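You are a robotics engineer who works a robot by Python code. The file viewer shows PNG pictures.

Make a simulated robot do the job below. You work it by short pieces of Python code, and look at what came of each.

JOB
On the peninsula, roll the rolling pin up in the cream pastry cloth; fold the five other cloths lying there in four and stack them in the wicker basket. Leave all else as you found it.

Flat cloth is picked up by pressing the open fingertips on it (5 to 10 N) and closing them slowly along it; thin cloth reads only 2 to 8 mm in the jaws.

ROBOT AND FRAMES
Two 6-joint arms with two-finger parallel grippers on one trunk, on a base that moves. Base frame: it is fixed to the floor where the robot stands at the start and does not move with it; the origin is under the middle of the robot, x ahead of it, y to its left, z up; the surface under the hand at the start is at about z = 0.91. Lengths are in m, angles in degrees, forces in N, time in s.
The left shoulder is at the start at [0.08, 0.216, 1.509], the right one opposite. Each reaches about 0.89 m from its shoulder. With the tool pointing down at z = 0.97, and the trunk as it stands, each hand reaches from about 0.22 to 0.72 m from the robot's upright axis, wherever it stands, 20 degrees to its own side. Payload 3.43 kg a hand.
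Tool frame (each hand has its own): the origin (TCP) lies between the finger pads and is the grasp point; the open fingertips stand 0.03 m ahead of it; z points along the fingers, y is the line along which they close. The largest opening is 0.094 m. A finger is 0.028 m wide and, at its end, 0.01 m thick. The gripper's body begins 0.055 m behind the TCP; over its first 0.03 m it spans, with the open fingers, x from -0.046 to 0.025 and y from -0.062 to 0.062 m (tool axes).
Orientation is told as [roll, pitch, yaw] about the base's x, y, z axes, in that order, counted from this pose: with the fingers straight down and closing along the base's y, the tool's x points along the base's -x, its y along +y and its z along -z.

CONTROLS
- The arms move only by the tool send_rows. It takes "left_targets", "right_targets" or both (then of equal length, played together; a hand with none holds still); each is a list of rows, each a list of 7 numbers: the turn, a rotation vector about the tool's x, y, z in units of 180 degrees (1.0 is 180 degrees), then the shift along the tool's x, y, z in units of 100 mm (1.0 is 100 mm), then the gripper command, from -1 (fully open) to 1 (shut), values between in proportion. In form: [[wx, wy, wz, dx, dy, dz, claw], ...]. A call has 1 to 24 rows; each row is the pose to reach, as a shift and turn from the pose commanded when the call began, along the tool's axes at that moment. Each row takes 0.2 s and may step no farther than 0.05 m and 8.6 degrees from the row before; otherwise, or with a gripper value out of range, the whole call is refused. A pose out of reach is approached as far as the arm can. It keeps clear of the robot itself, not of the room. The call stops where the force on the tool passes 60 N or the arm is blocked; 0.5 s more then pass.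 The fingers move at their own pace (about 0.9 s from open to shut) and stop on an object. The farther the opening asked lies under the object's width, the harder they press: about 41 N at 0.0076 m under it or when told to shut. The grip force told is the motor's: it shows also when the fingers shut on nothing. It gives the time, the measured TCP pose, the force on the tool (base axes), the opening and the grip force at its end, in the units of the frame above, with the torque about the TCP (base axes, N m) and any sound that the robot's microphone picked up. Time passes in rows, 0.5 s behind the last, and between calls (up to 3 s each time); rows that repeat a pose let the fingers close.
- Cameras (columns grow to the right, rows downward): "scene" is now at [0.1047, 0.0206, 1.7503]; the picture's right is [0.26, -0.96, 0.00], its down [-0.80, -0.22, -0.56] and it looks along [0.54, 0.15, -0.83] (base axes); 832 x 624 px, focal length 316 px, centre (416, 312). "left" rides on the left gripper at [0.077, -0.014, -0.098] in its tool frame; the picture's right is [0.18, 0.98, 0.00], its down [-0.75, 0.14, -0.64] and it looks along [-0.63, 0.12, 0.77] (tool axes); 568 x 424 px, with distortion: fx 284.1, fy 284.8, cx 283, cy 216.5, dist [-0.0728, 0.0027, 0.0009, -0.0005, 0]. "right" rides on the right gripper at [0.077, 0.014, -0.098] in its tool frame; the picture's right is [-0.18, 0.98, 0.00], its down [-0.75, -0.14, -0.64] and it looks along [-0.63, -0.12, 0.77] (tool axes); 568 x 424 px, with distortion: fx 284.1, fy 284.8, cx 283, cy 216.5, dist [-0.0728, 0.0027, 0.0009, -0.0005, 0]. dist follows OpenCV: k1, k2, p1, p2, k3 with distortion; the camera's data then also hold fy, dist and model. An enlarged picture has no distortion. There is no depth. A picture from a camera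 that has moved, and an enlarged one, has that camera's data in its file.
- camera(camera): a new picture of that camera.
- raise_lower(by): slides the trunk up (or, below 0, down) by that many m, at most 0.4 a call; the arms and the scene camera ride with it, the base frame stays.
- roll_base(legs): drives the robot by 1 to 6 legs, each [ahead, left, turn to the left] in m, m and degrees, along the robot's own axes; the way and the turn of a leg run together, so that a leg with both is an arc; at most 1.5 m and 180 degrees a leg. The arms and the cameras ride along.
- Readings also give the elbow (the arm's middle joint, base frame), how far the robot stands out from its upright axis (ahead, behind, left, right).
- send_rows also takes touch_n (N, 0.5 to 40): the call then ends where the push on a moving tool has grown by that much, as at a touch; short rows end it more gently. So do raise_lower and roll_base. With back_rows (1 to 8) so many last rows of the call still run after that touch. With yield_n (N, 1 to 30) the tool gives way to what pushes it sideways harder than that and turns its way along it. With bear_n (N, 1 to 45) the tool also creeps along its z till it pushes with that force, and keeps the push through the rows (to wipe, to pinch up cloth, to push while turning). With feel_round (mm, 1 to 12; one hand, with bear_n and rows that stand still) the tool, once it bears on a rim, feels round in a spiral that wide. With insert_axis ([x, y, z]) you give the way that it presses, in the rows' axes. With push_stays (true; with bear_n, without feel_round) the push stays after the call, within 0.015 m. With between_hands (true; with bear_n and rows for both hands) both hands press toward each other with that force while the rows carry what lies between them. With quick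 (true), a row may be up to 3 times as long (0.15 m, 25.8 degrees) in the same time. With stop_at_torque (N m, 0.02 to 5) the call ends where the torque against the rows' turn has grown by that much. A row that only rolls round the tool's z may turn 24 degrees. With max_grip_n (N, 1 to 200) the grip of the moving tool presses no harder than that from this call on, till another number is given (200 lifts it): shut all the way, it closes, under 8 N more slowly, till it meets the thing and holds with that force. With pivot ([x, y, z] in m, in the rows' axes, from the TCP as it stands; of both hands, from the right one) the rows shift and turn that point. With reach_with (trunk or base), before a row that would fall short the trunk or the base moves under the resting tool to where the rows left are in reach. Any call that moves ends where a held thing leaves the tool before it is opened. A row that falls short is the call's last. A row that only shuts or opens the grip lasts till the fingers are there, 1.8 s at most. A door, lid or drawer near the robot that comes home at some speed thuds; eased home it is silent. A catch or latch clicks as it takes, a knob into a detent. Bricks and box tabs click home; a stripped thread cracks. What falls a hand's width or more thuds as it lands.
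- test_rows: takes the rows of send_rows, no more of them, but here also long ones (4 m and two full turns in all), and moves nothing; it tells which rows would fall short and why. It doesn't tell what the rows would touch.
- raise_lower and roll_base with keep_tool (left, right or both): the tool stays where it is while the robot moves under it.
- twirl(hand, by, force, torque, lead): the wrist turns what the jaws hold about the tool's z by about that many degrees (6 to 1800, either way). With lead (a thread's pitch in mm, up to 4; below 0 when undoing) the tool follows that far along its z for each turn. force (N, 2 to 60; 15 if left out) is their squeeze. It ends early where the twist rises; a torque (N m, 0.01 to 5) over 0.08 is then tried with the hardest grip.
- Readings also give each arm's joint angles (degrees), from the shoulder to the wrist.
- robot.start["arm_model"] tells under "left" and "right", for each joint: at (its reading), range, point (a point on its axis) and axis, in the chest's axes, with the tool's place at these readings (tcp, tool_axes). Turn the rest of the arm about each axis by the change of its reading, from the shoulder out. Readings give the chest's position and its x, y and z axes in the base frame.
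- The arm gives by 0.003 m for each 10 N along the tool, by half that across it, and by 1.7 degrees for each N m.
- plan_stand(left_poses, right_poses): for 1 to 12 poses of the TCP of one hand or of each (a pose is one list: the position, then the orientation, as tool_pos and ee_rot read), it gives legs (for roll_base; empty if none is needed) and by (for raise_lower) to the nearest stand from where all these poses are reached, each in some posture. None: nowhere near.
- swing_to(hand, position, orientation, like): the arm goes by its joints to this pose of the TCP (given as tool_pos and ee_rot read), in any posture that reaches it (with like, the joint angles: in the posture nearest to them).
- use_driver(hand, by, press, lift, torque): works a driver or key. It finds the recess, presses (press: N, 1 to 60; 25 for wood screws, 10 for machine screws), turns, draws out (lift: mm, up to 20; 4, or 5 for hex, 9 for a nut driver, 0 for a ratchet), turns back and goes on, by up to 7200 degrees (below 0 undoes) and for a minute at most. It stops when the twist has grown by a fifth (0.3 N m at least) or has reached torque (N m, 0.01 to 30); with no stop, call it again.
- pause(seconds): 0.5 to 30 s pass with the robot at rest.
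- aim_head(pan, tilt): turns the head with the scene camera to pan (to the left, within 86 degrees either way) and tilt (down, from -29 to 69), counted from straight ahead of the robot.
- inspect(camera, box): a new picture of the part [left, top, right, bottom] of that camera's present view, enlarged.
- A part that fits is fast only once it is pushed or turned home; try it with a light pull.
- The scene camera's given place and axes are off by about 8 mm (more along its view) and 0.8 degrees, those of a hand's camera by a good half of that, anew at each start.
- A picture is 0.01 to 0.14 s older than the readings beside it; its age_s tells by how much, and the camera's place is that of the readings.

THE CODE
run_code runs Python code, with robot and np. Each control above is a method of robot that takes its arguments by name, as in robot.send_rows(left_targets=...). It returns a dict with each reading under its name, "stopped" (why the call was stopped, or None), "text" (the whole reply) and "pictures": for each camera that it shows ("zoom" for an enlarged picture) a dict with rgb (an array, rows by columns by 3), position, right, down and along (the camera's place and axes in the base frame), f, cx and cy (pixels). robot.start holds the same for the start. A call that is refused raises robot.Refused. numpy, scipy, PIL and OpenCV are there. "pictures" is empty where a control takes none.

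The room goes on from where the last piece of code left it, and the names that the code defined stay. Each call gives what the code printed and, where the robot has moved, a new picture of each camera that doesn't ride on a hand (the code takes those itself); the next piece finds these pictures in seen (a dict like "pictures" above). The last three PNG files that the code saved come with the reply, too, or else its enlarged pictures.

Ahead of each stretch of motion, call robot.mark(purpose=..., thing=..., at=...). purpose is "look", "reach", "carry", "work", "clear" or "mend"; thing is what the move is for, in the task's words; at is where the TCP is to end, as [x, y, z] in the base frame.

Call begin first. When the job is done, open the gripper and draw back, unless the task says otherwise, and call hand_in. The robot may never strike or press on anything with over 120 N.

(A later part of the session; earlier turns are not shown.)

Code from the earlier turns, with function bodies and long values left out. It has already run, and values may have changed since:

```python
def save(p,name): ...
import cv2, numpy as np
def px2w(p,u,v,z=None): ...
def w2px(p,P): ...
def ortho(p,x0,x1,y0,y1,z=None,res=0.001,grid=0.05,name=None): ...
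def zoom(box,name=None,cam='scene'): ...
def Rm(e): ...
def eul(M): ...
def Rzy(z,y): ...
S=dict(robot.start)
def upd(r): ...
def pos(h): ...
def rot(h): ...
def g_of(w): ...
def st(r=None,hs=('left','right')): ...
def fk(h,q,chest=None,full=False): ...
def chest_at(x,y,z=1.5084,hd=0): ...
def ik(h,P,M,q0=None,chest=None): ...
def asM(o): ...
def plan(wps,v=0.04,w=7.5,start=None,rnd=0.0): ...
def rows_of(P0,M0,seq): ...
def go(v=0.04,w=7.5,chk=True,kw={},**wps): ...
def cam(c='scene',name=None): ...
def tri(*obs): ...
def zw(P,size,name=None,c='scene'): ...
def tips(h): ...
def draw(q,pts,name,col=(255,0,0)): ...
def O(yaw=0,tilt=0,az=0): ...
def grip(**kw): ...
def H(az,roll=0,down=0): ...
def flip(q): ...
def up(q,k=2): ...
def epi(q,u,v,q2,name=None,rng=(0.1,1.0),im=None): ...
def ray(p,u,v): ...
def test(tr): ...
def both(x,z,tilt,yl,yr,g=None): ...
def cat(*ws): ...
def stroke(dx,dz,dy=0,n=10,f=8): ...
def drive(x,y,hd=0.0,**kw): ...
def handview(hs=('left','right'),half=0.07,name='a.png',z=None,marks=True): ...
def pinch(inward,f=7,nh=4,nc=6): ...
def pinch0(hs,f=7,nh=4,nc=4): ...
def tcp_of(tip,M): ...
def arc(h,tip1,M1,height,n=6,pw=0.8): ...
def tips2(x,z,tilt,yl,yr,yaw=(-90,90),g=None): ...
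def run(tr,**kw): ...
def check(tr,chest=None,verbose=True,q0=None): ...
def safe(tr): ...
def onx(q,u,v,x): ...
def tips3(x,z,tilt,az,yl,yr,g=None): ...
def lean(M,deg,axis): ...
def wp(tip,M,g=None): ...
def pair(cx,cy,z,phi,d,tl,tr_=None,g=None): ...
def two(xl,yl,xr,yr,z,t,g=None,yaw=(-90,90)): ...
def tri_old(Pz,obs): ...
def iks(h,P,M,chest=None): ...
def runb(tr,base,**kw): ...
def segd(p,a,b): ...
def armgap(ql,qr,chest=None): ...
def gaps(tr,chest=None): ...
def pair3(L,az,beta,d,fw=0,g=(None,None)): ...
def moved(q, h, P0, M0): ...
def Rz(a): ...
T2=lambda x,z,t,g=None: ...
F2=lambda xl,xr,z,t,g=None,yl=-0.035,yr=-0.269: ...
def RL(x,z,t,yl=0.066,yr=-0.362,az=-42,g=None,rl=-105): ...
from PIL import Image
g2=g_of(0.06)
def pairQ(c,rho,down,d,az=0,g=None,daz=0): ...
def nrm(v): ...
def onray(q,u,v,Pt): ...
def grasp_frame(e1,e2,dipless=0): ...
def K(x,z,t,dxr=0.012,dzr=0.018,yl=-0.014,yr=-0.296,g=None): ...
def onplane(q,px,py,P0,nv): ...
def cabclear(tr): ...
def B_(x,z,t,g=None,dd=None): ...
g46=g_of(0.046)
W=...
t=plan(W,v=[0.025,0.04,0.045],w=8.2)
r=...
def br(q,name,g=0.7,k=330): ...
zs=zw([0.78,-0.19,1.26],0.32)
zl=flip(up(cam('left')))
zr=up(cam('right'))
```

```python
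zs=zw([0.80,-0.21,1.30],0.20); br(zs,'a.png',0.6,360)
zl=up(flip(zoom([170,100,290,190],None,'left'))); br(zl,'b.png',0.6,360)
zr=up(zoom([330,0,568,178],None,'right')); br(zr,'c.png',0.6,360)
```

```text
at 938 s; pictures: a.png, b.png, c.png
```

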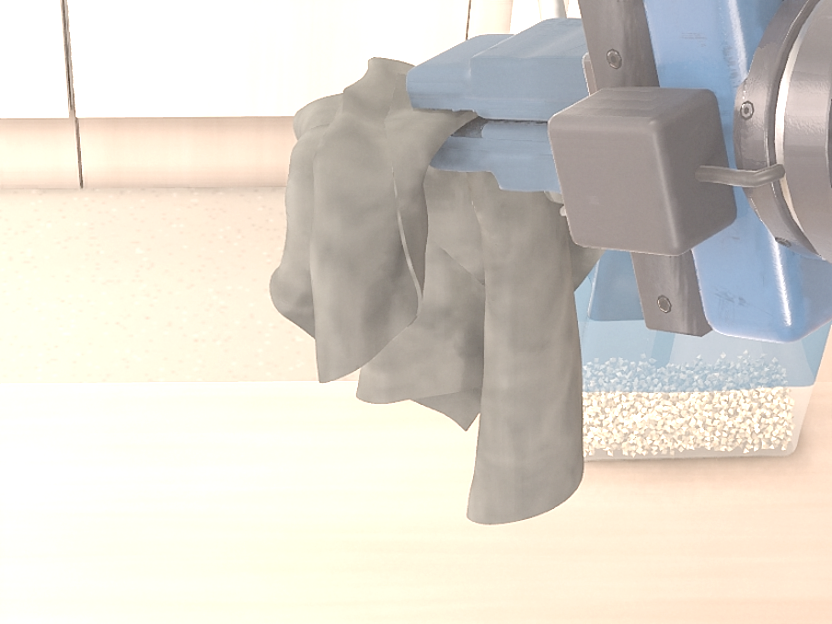

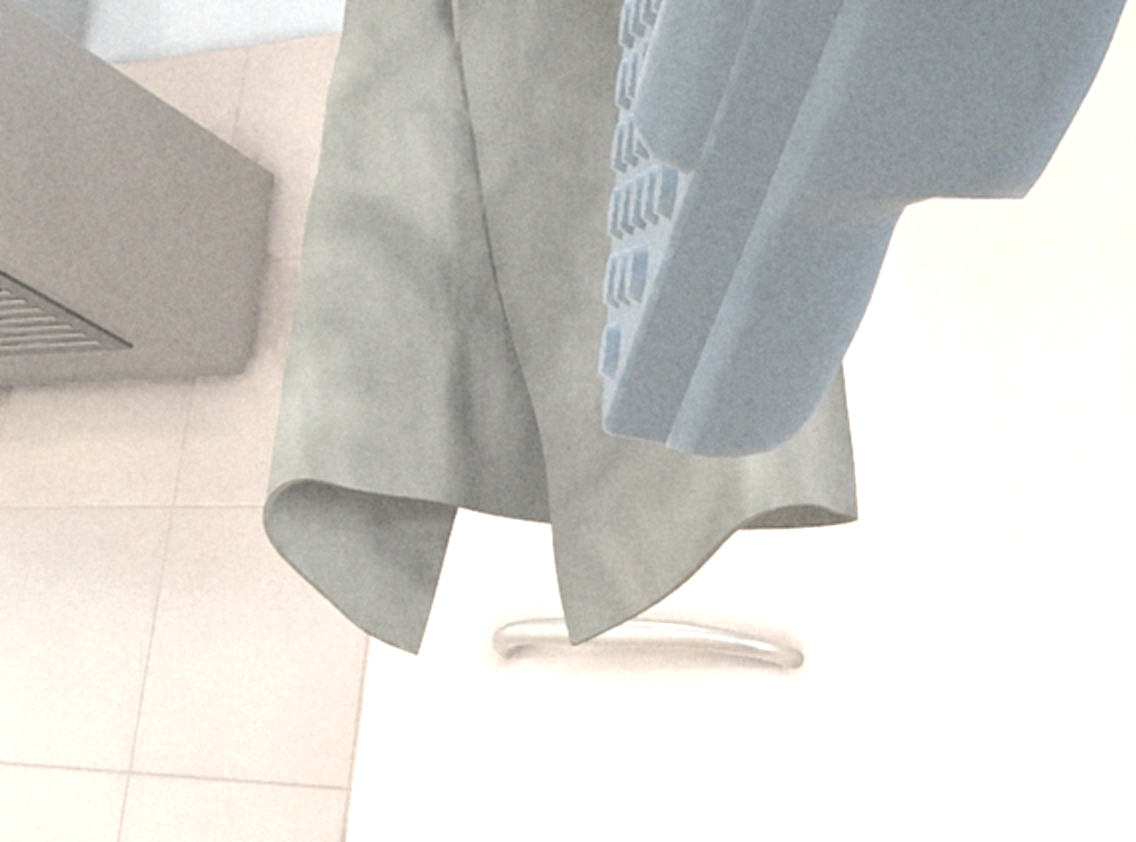

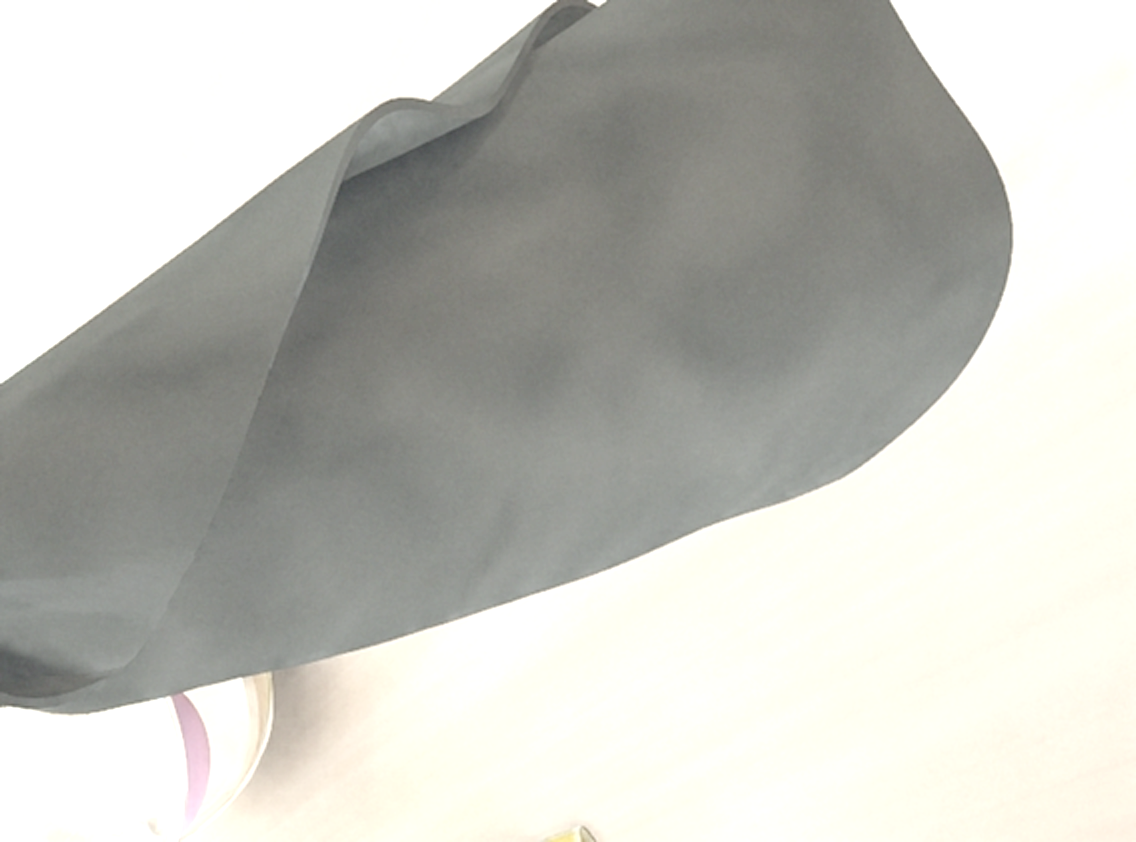

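```python
print('K1',tri((zs,470,430),(zl,417,653)))
print('far flute',tri((zs,357,397),(zl,300,480)))
print('near flute left',tri((zs,468,518),(zl,810,506)),tri((zs,510,522),(zl,857,518)),tri((zs,468,518),(zl,740,528)))
o,dv=ray(zl,574,643)
for s in np.arange(0.34,0.46,0.02):
    p_=o+dv*s; print(round(s,2),np.round(p_,3),np.round(w2px(zs,p_)))
tipR=pos('right')+rot('right')[:,2]*0.03
for az in (80,95,105):
  for tp in ([0.76,-0.16,1.42],[0.72,-0.14,1.42],[0.68,-0.14,1.42]):
    t=plan(dict(right=[wp(tp,H(az,90,26),1.0)])); q=np.array(S['right_joint angles'],float)
    for P_,M_,g in t['right']: q,e=ik('right',P_,M_,q,None)
    print(az,tp,q.round(),round(e,4))
```

```text
K1 (array([ 0.8205, -0.2313,  1.2341]), [0.0038, 0.0038])
far flute (array([ 0.8187, -0.1908,  1.2502]), [0.003, 0.003])
near flute left (array([ 0.7528, -0.226 ,  1.2575]), [0.001, 0.001]) (array([ 0.7508, -0.2389,  1.259 ]), [0.0019, 0.0019]) (array([ 0.7611, -0.2255,  1.2522]), [0.0038, 0.0038])
0.34 [ 0.747 -0.152  1.219] [240. 607.]
0.36 [ 0.757 -0.169  1.223] [289. 576.]
0.38 [ 0.767 -0.186  1.227] [338. 546.]
0.4 [ 0.777 -0.202  1.231] [387. 515.]
0.42 [ 0.788 -0.219  1.236] [435. 485.]
0.44 [ 0.798 -0.236  1.24 ] [483. 455.]
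80 [0.76, -0.16, 1.42] [   0.   43.    0.  107.   68. -107. -122.] 0.0
80 [0.72, -0.14, 1.42] [  -2.   39.    0.  115.   67. -108. -116.] 0.0
80 [0.68, -0.14, 1.42] [  -3.   36.    0.  124.   69. -110. -111.] 0.0
95 [0.76, -0.16, 1.42] [   0.   49.    0.   93.   77. -113. -132.] 0.0
95 [0.72, -0.14, 1.42] [  -2.   44.    0.  103.   78. -113. -126.] 0.0
95 [0.68, -0.14, 1.42] [  -2.   41.    0.  112.   80. -114. -120.] 0.0
105 [0.76, -0.16, 1.42] [   0.   51.    0.   85.   81. -115. -139.] 0.0123
105 [0.72, -0.14, 1.42] [  -2.   47.    0.   95.   83. -115. -133.] 0.0099
105 [0.68, -0.14, 1.42] [  -2.   42.    0.  105.   85. -115. -127.] 0.0116
at 938 s; pictures: none, as the robot has not moved
```

```python
robot.mark(purpose='reach',thing='dark green cloth',at=[0.81,-0.19,1.27])
Mg=H(-78,0,0); g5=g_of(0.052)
tipg=np.array([0.822,-0.216,1.270])
W=dict(left=[wp(tipg-Mg[:,2]*0.075,Mg,g5)])
t=plan(W,v=0.035,w=7)
if safe(t):
    r=run(t); st(r,['left'])
zs=zw([0.80,-0.19,1.30],0.22); br(zs,'a.png',0.7,320)
zl=up(flip(zoom([130,10,430,235],None,'left'))); br(zl,'b.png',0.7,320)
```

```text
l [ 0.7982 -0.1143  1.2705] [161.1 -89.9 120.9] F [5.7, -1.5, 1.2] gap 0.0527 gf 0.1 q [2.4, 25.7, 0.0, 83.9, 86.9, -81.1, -70.1]
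t 940.2 base [0.1728, -0.152, 0.3] chest [0.1747, -0.1528, 1.5084]
  > left joints allow a turn about the tool's z of: [100.0, -240.0]
  > stops so far: 1
at 941 s; pictures: scene, a.png, b.png
```

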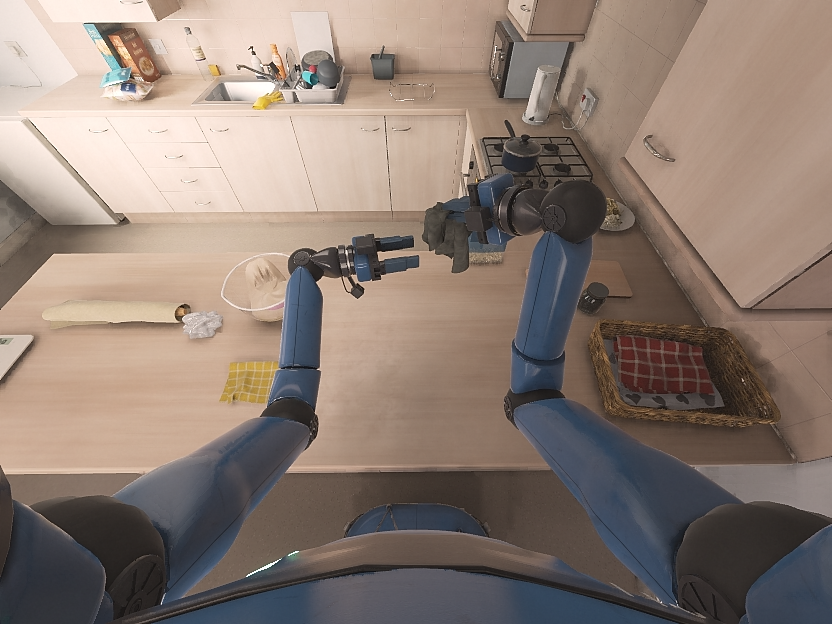

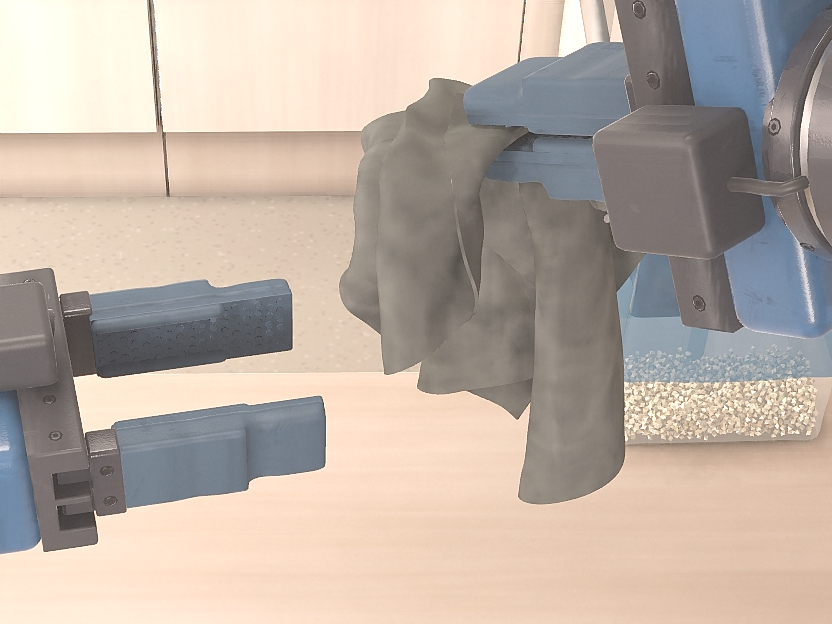

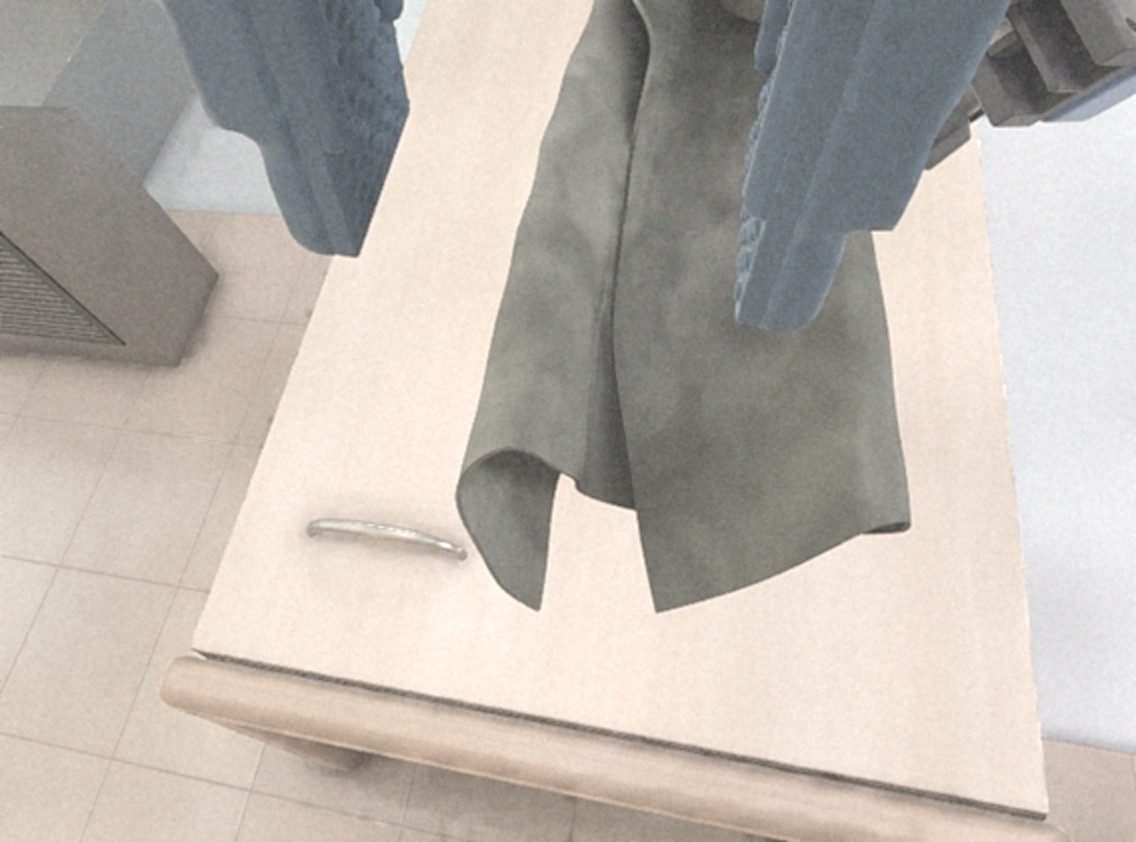

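```python
t=plan(dict(left=[wp(tipg+[0.002,-0.002,-0.002],Mg,g5)]),v=0.025)
r=run(t); r=grip(left=1.0); st(r)
zr=up(zoom([200,60,440,240],None,'right')); br(zr,'c.png',0.7,320)
robot.mark(purpose='work',thing='dark green cloth',at=[0.81,-0.17,1.22])
if S['left_finger_gap']>0.0015:
    Pl,Ml=pos('left'),rot('left'); Pr,Mr=pos('right'),rot('right')
    r=upd(robot.send_rows(right_targets=[[0,0,0,0,0,0,1.0]],max_grip_n=4)); st(r,['right'])
zs=zw([0.80,-0.19,1.30],0.26); br(zs,'a.png',0.7,320)
```

```text
l [ 0.8187 -0.1876  1.2682] [-101.8  -89.9   23.9] F [4.7, -0.7, 1.2] gap 0.0063 gf 40.9 q [-5.7, 29.2, 0.0, 77.9, 84.7, -73.2, -72.0]
r [ 0.7592 -0.2213  1.4113] [-62.1  -0.3 130.1] F [-1.1, -3.3, -3.9] gap 0.0059 gf 16.0 q [-4.5, 32.1, 0.0, 128.2, 31.5, -101.4, -101.2]
t 944.2 base [0.1728, -0.152, 0.3] chest [0.1755, -0.1533, 1.5084]
  > left_mean force: [5.09, -0.21, 1.67]
  > right_mean force: [-1.1, -3.33, -3.92]
  > left joints allow a turn about the tool's z of: [100.0, -240.0]
  > stops so far: 1
r [ 0.7592 -0.2213  1.4113] [-62.1  -0.3 130.1] F [-1.1, -3.3, -3.9] gap 0.0059 gf 16.2 q [-4.5, 32.1, 0.0, 128.2, 31.5, -101.4, -101.2]
t 945.4 base [0.1728, -0.152, 0.3] chest [0.1755, -0.1533, 1.5084]
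  > left_mean force: [4.76, -0.65, 1.25]
  > right_mean force: [-1.09, -3.33, -3.91]
  > right joints allow a turn about the tool's z of: [270.0, -70.0]
  > stops so far: 1
at 947 s; pictures: scene, c.png, a.png
```

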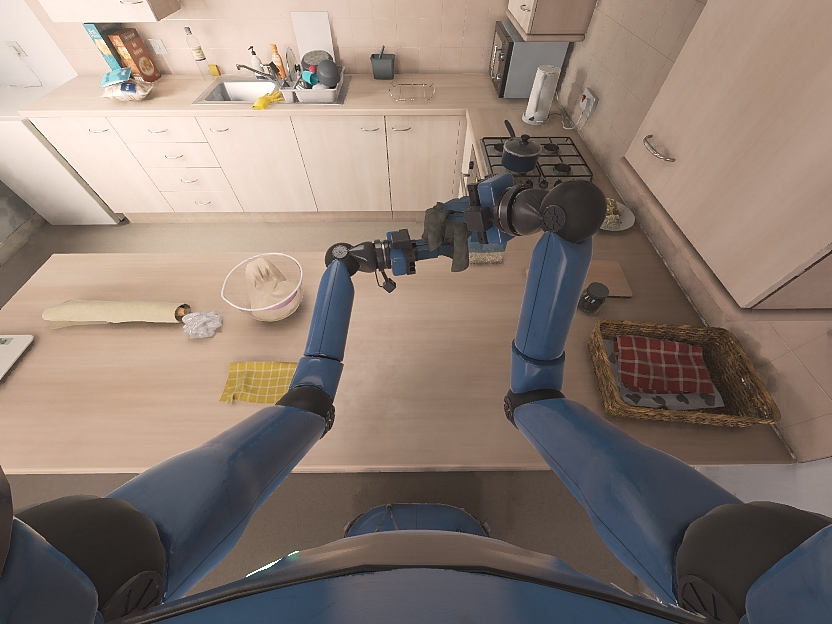

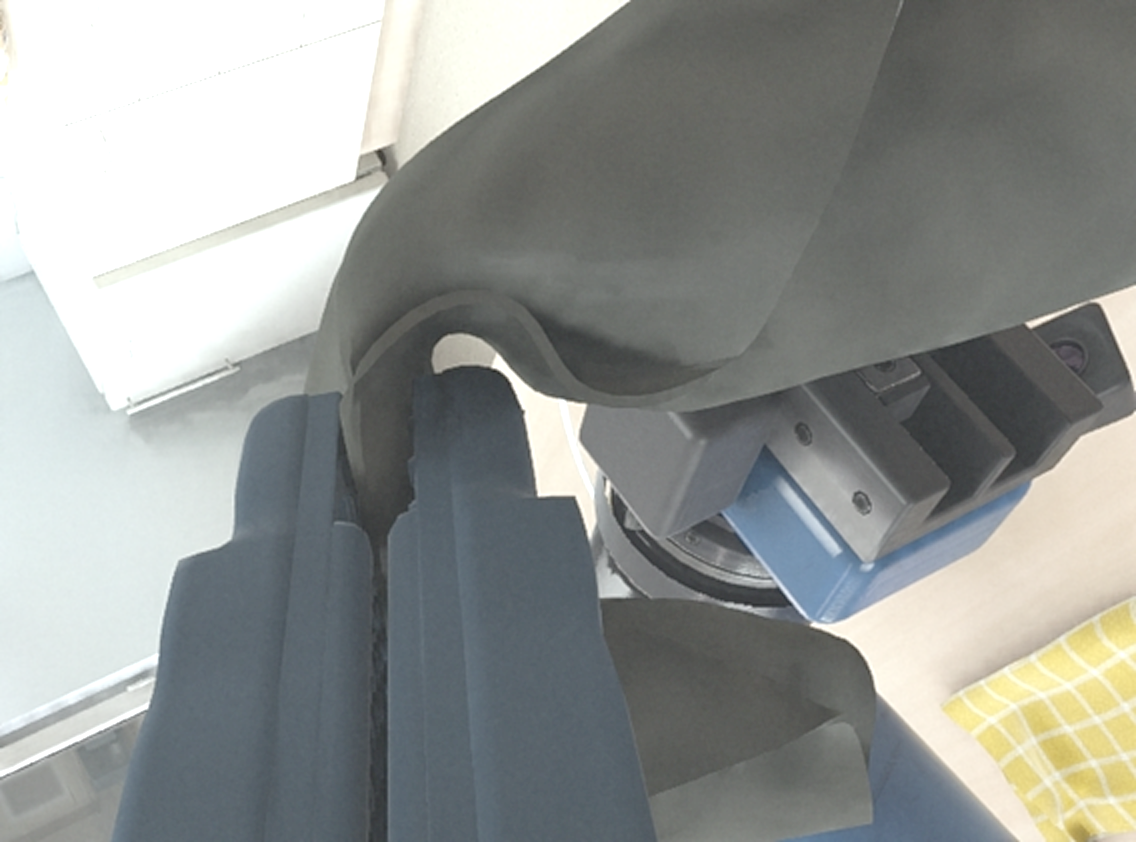

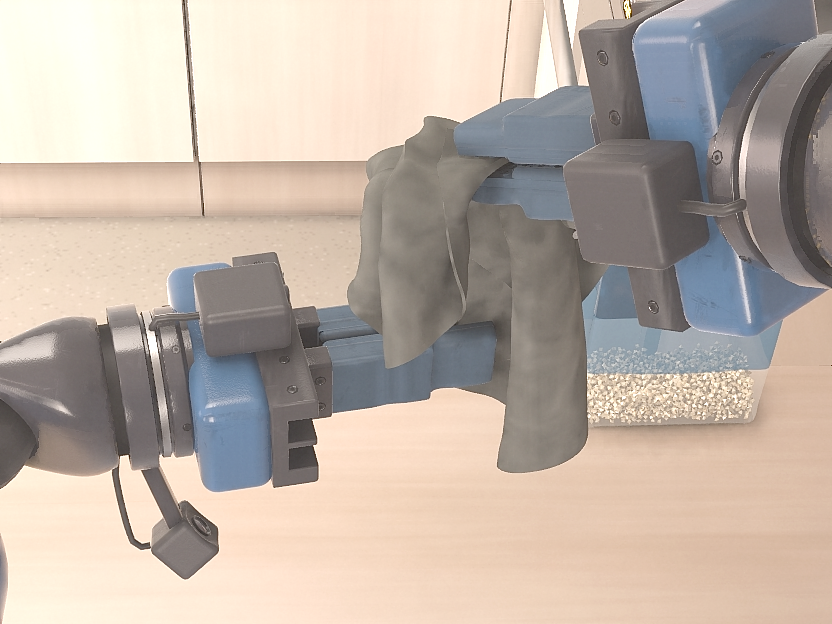

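```python
Pl,Ml=pos('left'),rot('left')
t=plan(dict(left=[(Pl+[0.0,0.045,-0.05],Ml,1.0)]),v=0.012)
r=run(t,touch_n=25); st(r)
zs=zw([0.80,-0.18,1.30],0.28); br(zs,'a.png',0.7,320)
zr=up(cam('right')); br(zr,'c.png',0.7,320)
```

```text
l [ 0.8182 -0.143   1.2181] [-110.7  -89.9   32.8] F [5.0, -0.7, 1.8] gap 0.0061 gf 41.0 q [-0.8, 27.7, 0.0, 71.3, 88.0, -77.5, -80.7]
r [ 0.7598 -0.2207  1.4117] [-61.9  -0.3 130.1] F [-0.9, -1.2, -2.1] gap 0.0029 gf 5.6 q [-4.6, 32.3, 0.0, 128.0, 31.5, -101.6, -101.2]
t 954.5 base [0.1728, -0.152, 0.3] chest [0.1754, -0.1533, 1.5084]
  > left joints allow a turn about the tool's z of: [90.0, -250.0]
  > stops so far: 1
at 957 s; pictures: scene, a.png, c.png
```

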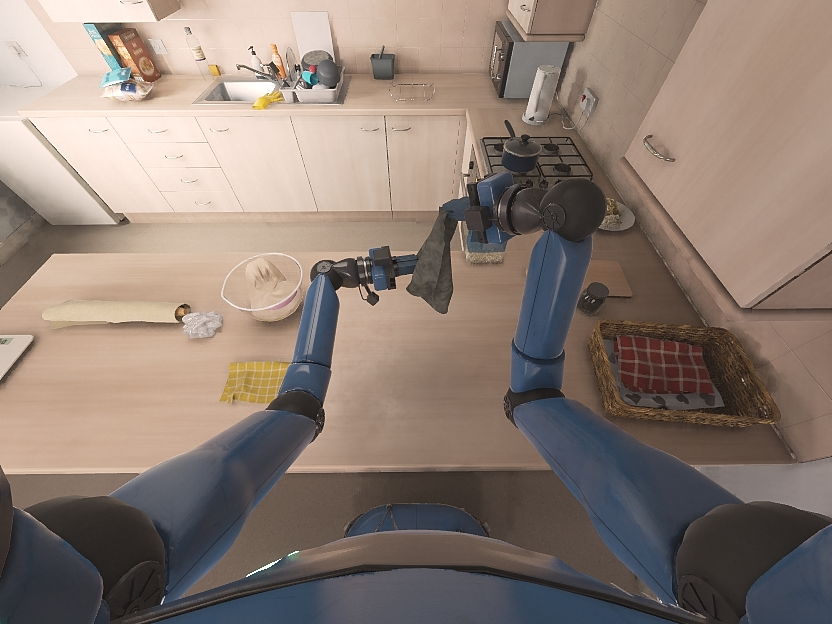

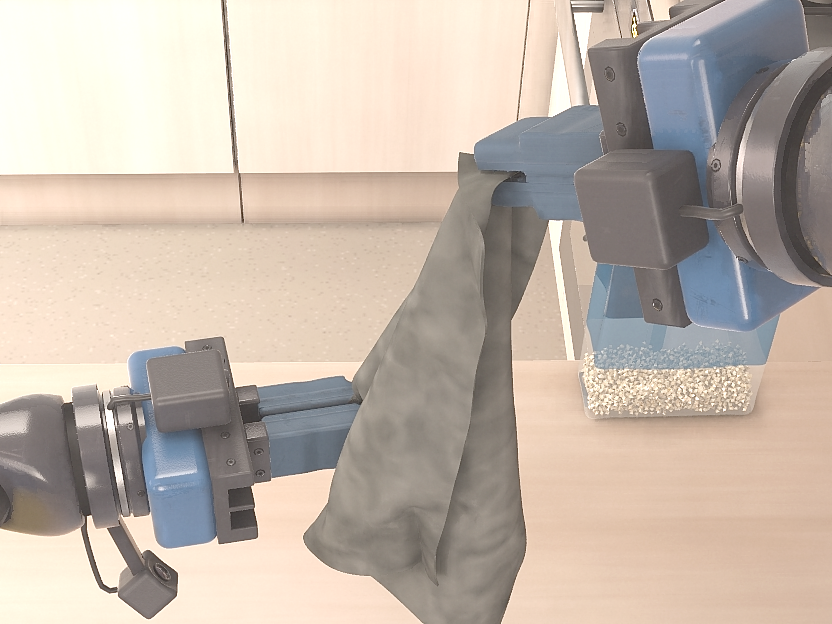

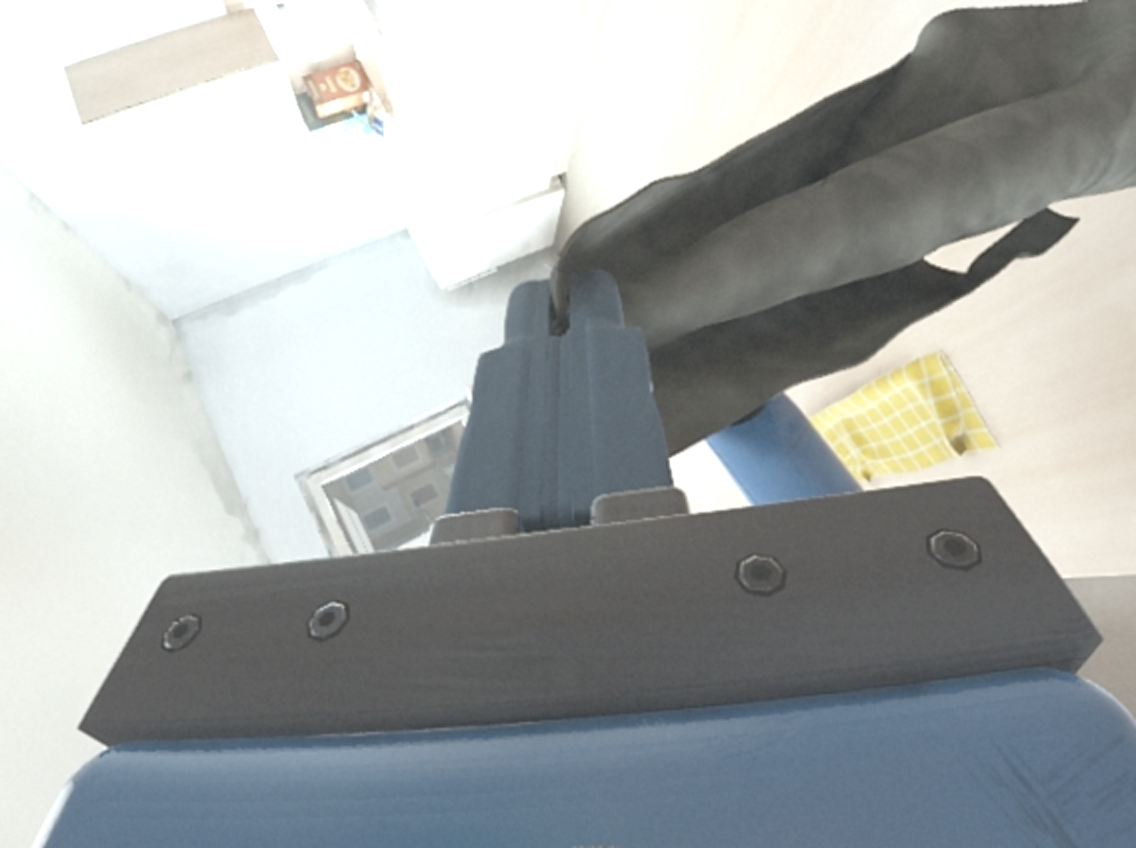

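```python
zs=zw([0.79,-0.19,1.25],0.36); br(zs,'a.png',0.7,320)
zq=zw([0.785,-0.20,1.39],0.09); br(zq,'c.png',0.7,320)
zl=up(flip(cam('left'))); br(zl,'b.png',0.7,320)
```

```text
at 963 s; pictures: a.png, c.png, b.png
```

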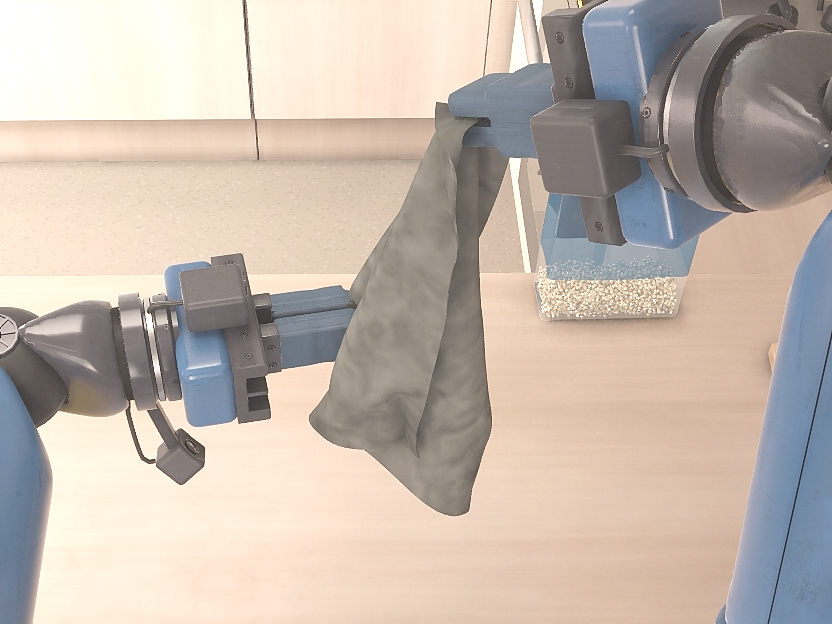

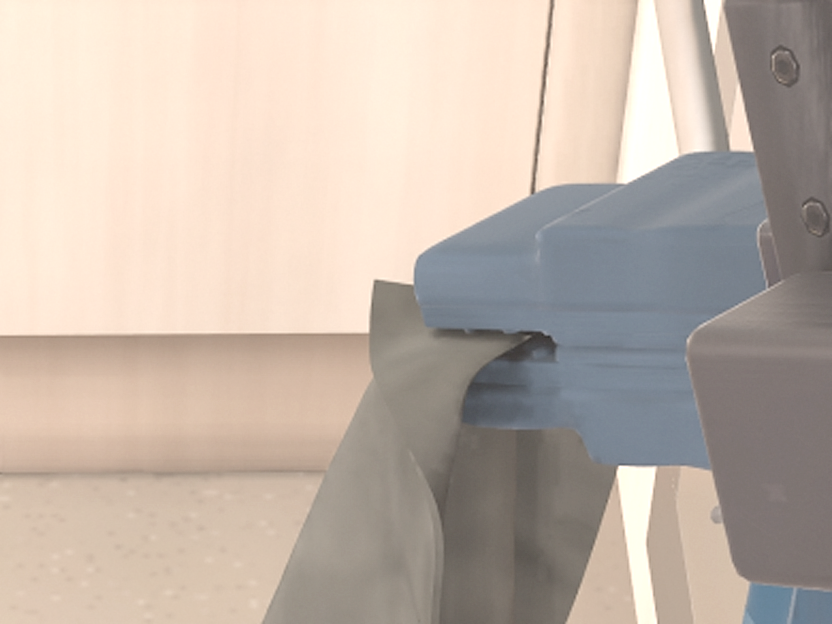

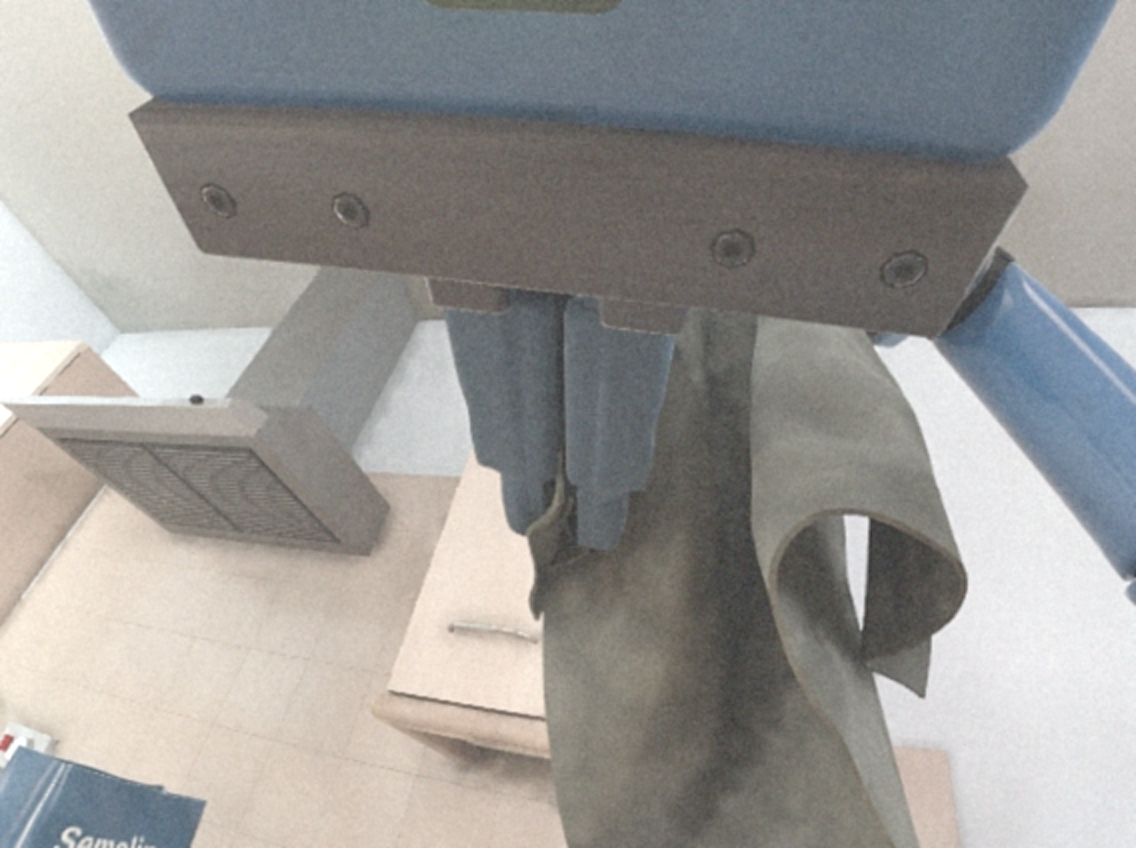

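```python
robot.mark(purpose='clear',thing='dark green cloth',at=[0.76,-0.03,1.2])
Pl,Ml=pos('left'),rot('left')
W=dict(left=[(Pl+[0,0.003,0],Ml,g5),(Pl-Ml[:,2]*0.05+[0.005,0,0],Ml,g5),wp([0.765,-0.04,1.19],H(-72,0,5),g2)])
t=plan(W,v=[0.001,0.025,0.035]); t['left']=[(P_,M_,g5) for P_,M_,g in t['left'][:3]]+t['left'][3:]
r=run(t); st(r)
```

```text
l [ 0.7569 -0.0111  1.1925] [  1.3 -84.9 -73.4] F [5.3, 0.4, 1.1] gap 0.0605 gf 0.1 q [15.1, 16.5, 0.0, 87.2, 84.5, -88.7, -76.2]
r [ 0.7597 -0.2213  1.411 ] [-61.9  -0.3 130.1] F [-3.0, -1.6, -4.2] gap 0.0027 gf 5.8 q [-4.5, 32.2, 0.0, 128.1, 31.5, -101.6, -101.2]
t 965.6 base [0.1728, -0.152, 0.3] chest [0.1759, -0.1535, 1.5084]
  > left joints allow a turn about the tool's z of: [90.0, -240.0]
  > stops so far: 1
at 966 s; pictures: scene
```

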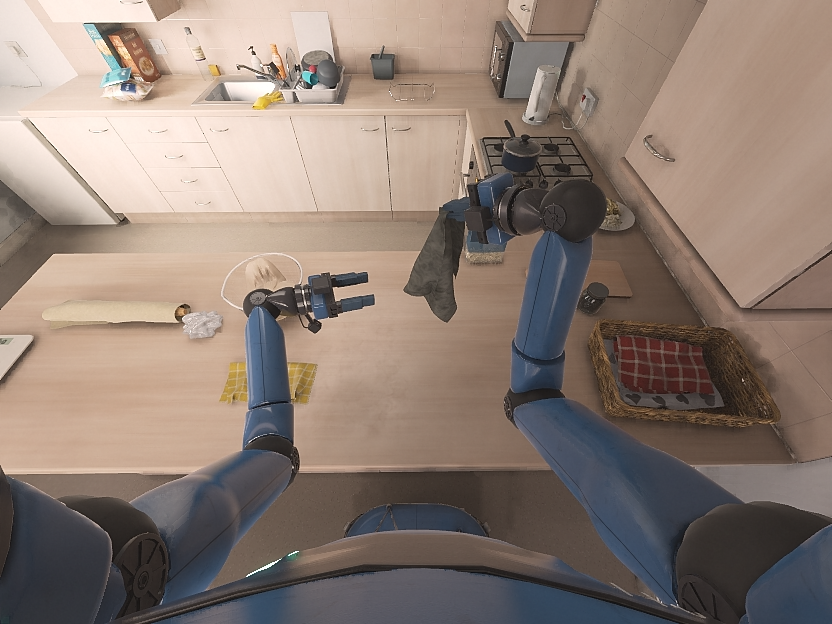

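```python
zs=zw([0.79,-0.19,1.23],0.32); br(zs,'a.png',0.7,320)
zl=up(flip(zoom([130,0,430,225],None,'left'))); br(zl,'b.png',0.7,320)
zr=up(zoom([280,0,568,216],None,'right')); br(zr,'c.png',0.7,320)
```

```text
at 970 s; pictures: a.png, b.png, c.png
```

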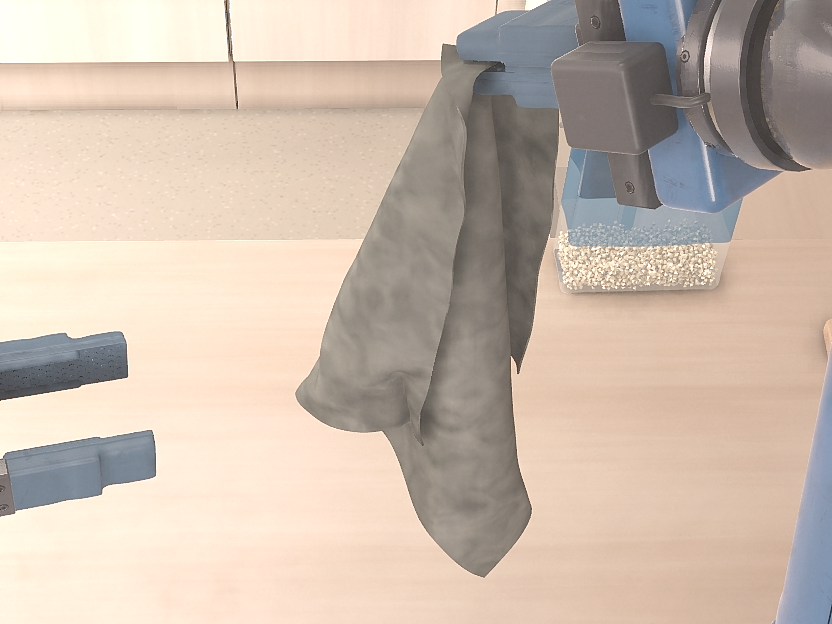

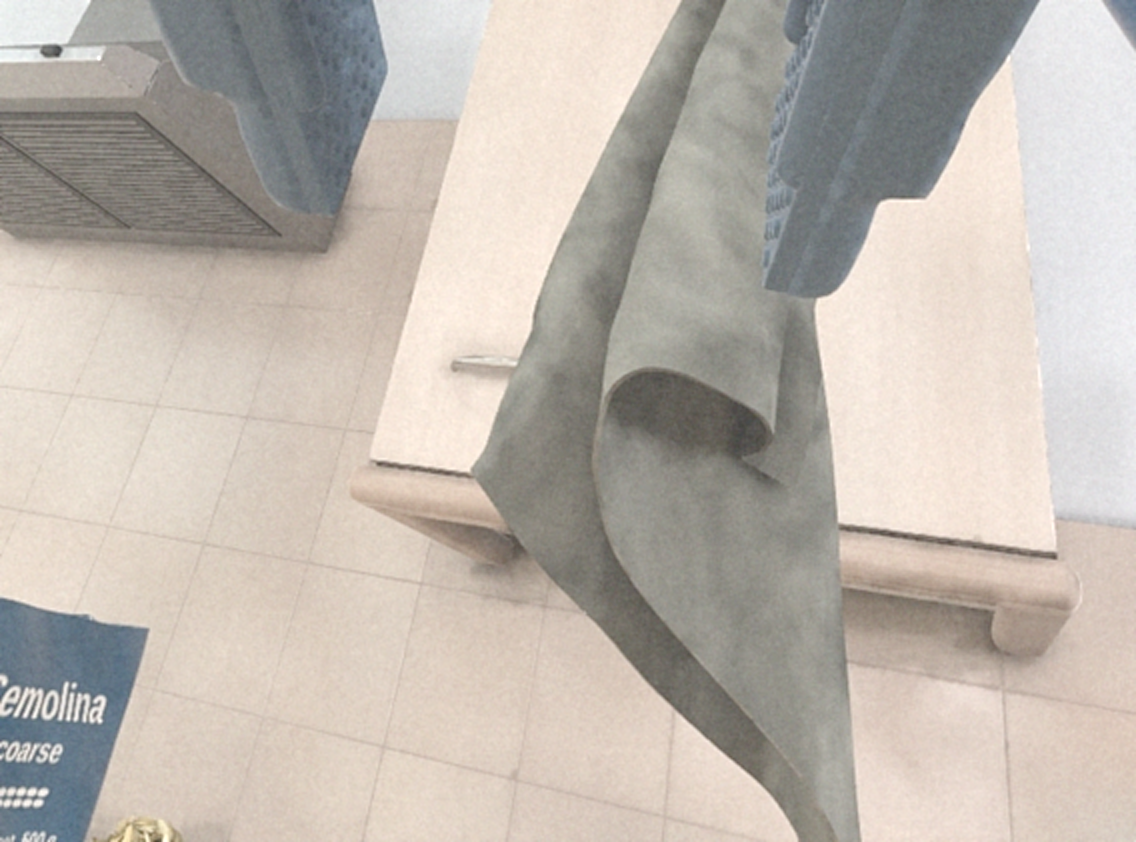

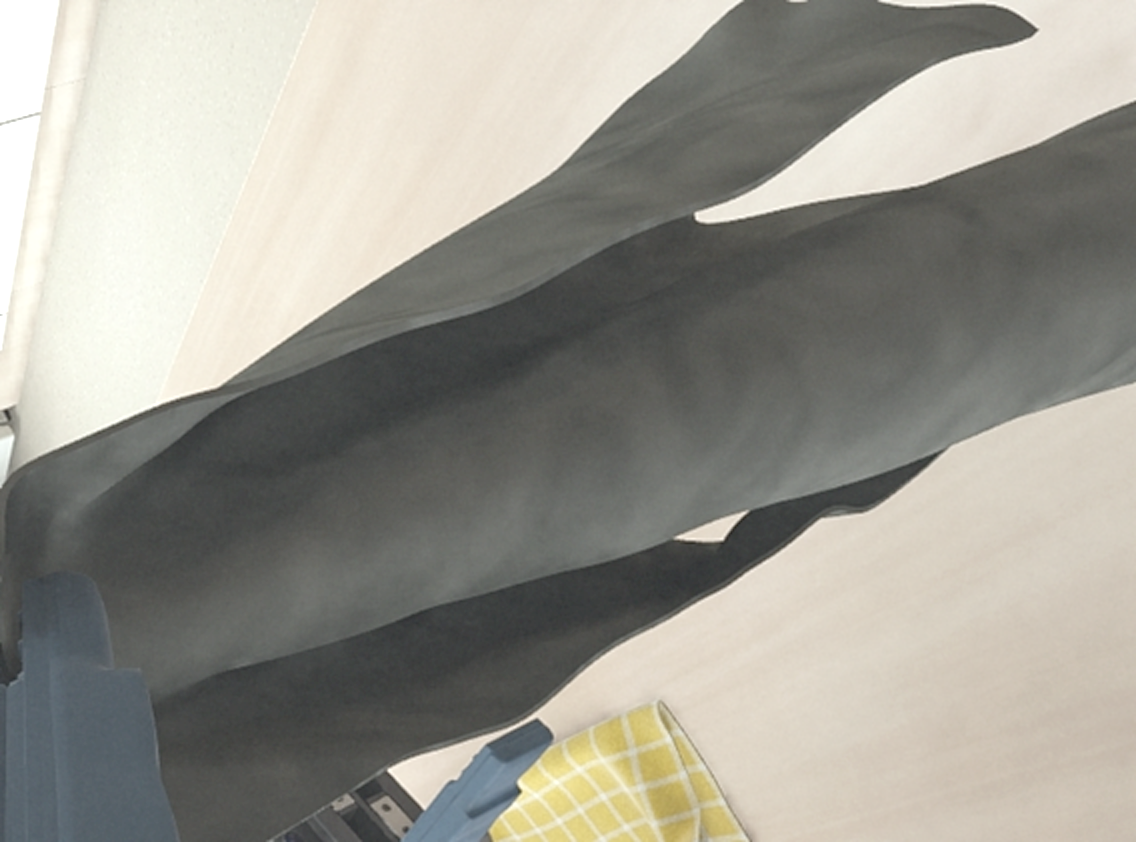

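```python
C4,e_=tri((zs,422,446),(zl,780,484)); print(C4,e_)
K1,e_=tri((zs,518,374),(zr,1037,31)); print('K1',K1,e_)
zs2=zw(C4+[0.01,0,0.02],0.12); br(zs2,'a.png',0.7,320)
u,v=w2px(cam('left'),C4+[0,0,0.02]); zl2=up(flip(zoom([u-48,v-36,u+48,v+36],None,'left'))); br(zl2,'b.png',0.7,320)
```

```text
[ 0.7497 -0.1923  1.1796] [0.0055, 0.0055]
K1 [ 0.8027 -0.2454  1.1736] [0.0043, 0.0043]
at 976 s; pictures: a.png, b.png
```

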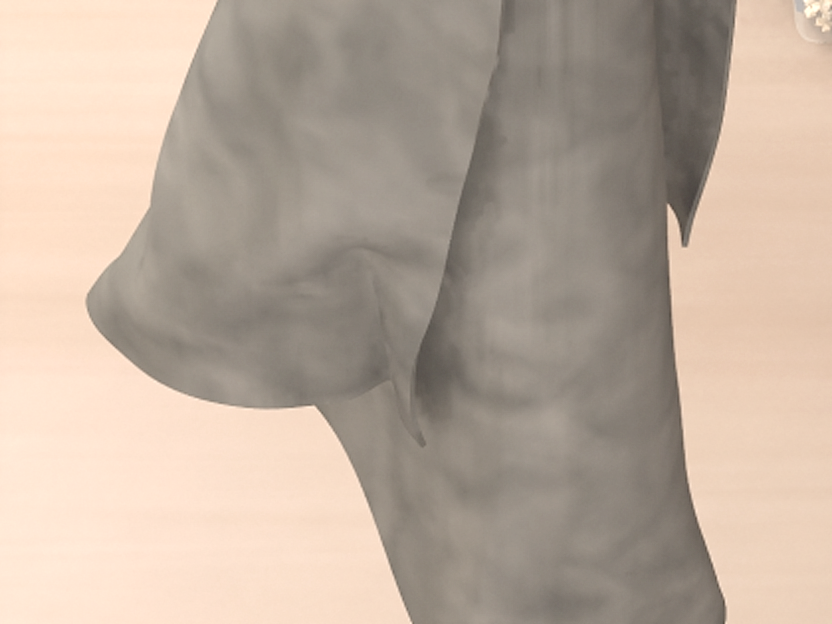

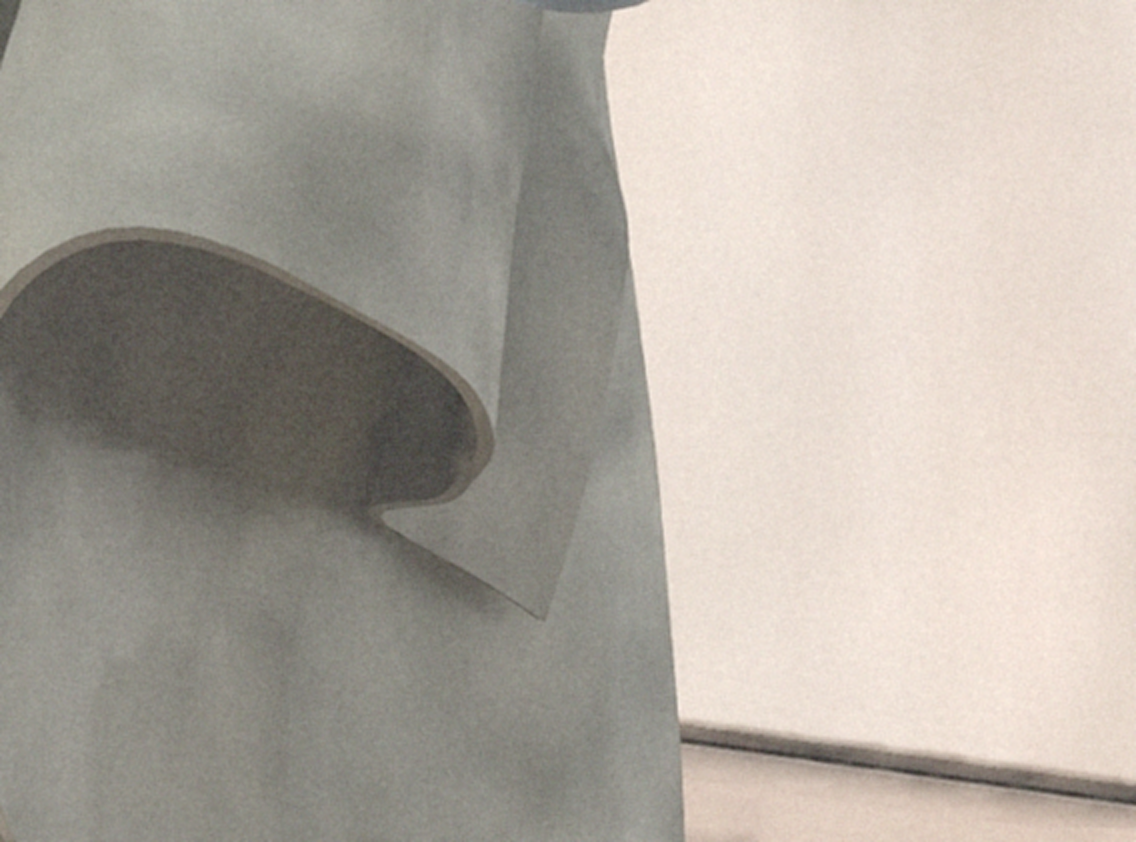

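```python
robot.mark(purpose='work',thing='dark green cloth',at=[0.76,-0.22,1.45])
t=plan(dict(right=[wp([0.78,-0.20,1.44],H(35,25,20),1.0)]),v=0.03,w=8.4)
if safe(t):
    r=run(t); st(r,['right'])
```

```text
r [ 0.756  -0.2162  1.4507] [-49.4 -58.7  88.8] F [-0.7, -1.6, -4.3] gap 0.0029 gf 5.9 q [-6.7, 32.6, 0.0, 132.4, 26.5, -96.5, -31.8]
t 978.9 base [0.1728, -0.152, 0.3] chest [0.1754, -0.1531, 1.5084]
  > right joints allow a turn about the tool's z of: [200.0, -140.0]
  > stops so far: 1
at 979 s; pictures: scene
```

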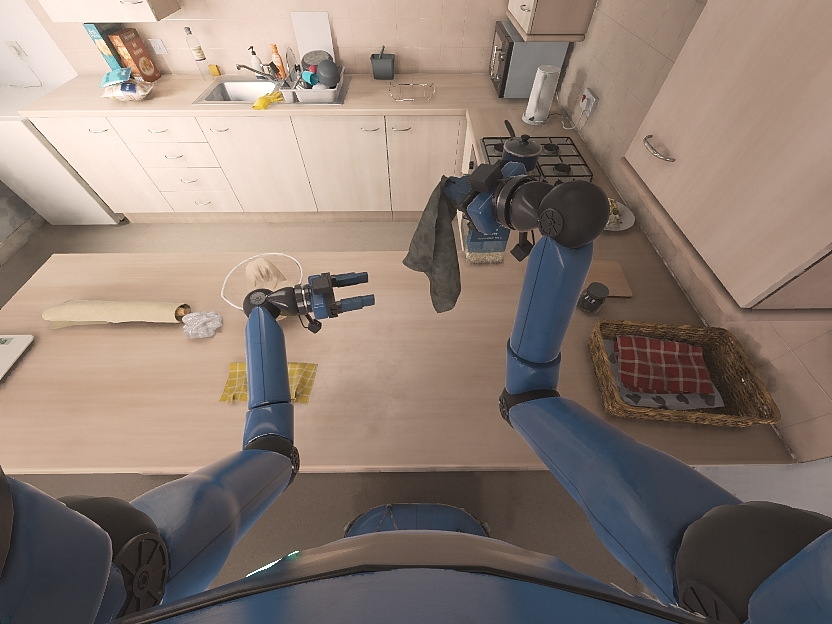

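```python
zs=zw([0.78,-0.19,1.27],0.32); br(zs,'a.png',0.7,320)
zl=up(flip(zoom([130,0,430,225],None,'left'))); br(zl,'b.png',0.7,320)
zr=up(flip(cam('right'))); br(zr,'c.png',0.7,320)
```

```text
at 982 s; pictures: a.png, b.png, c.png
```

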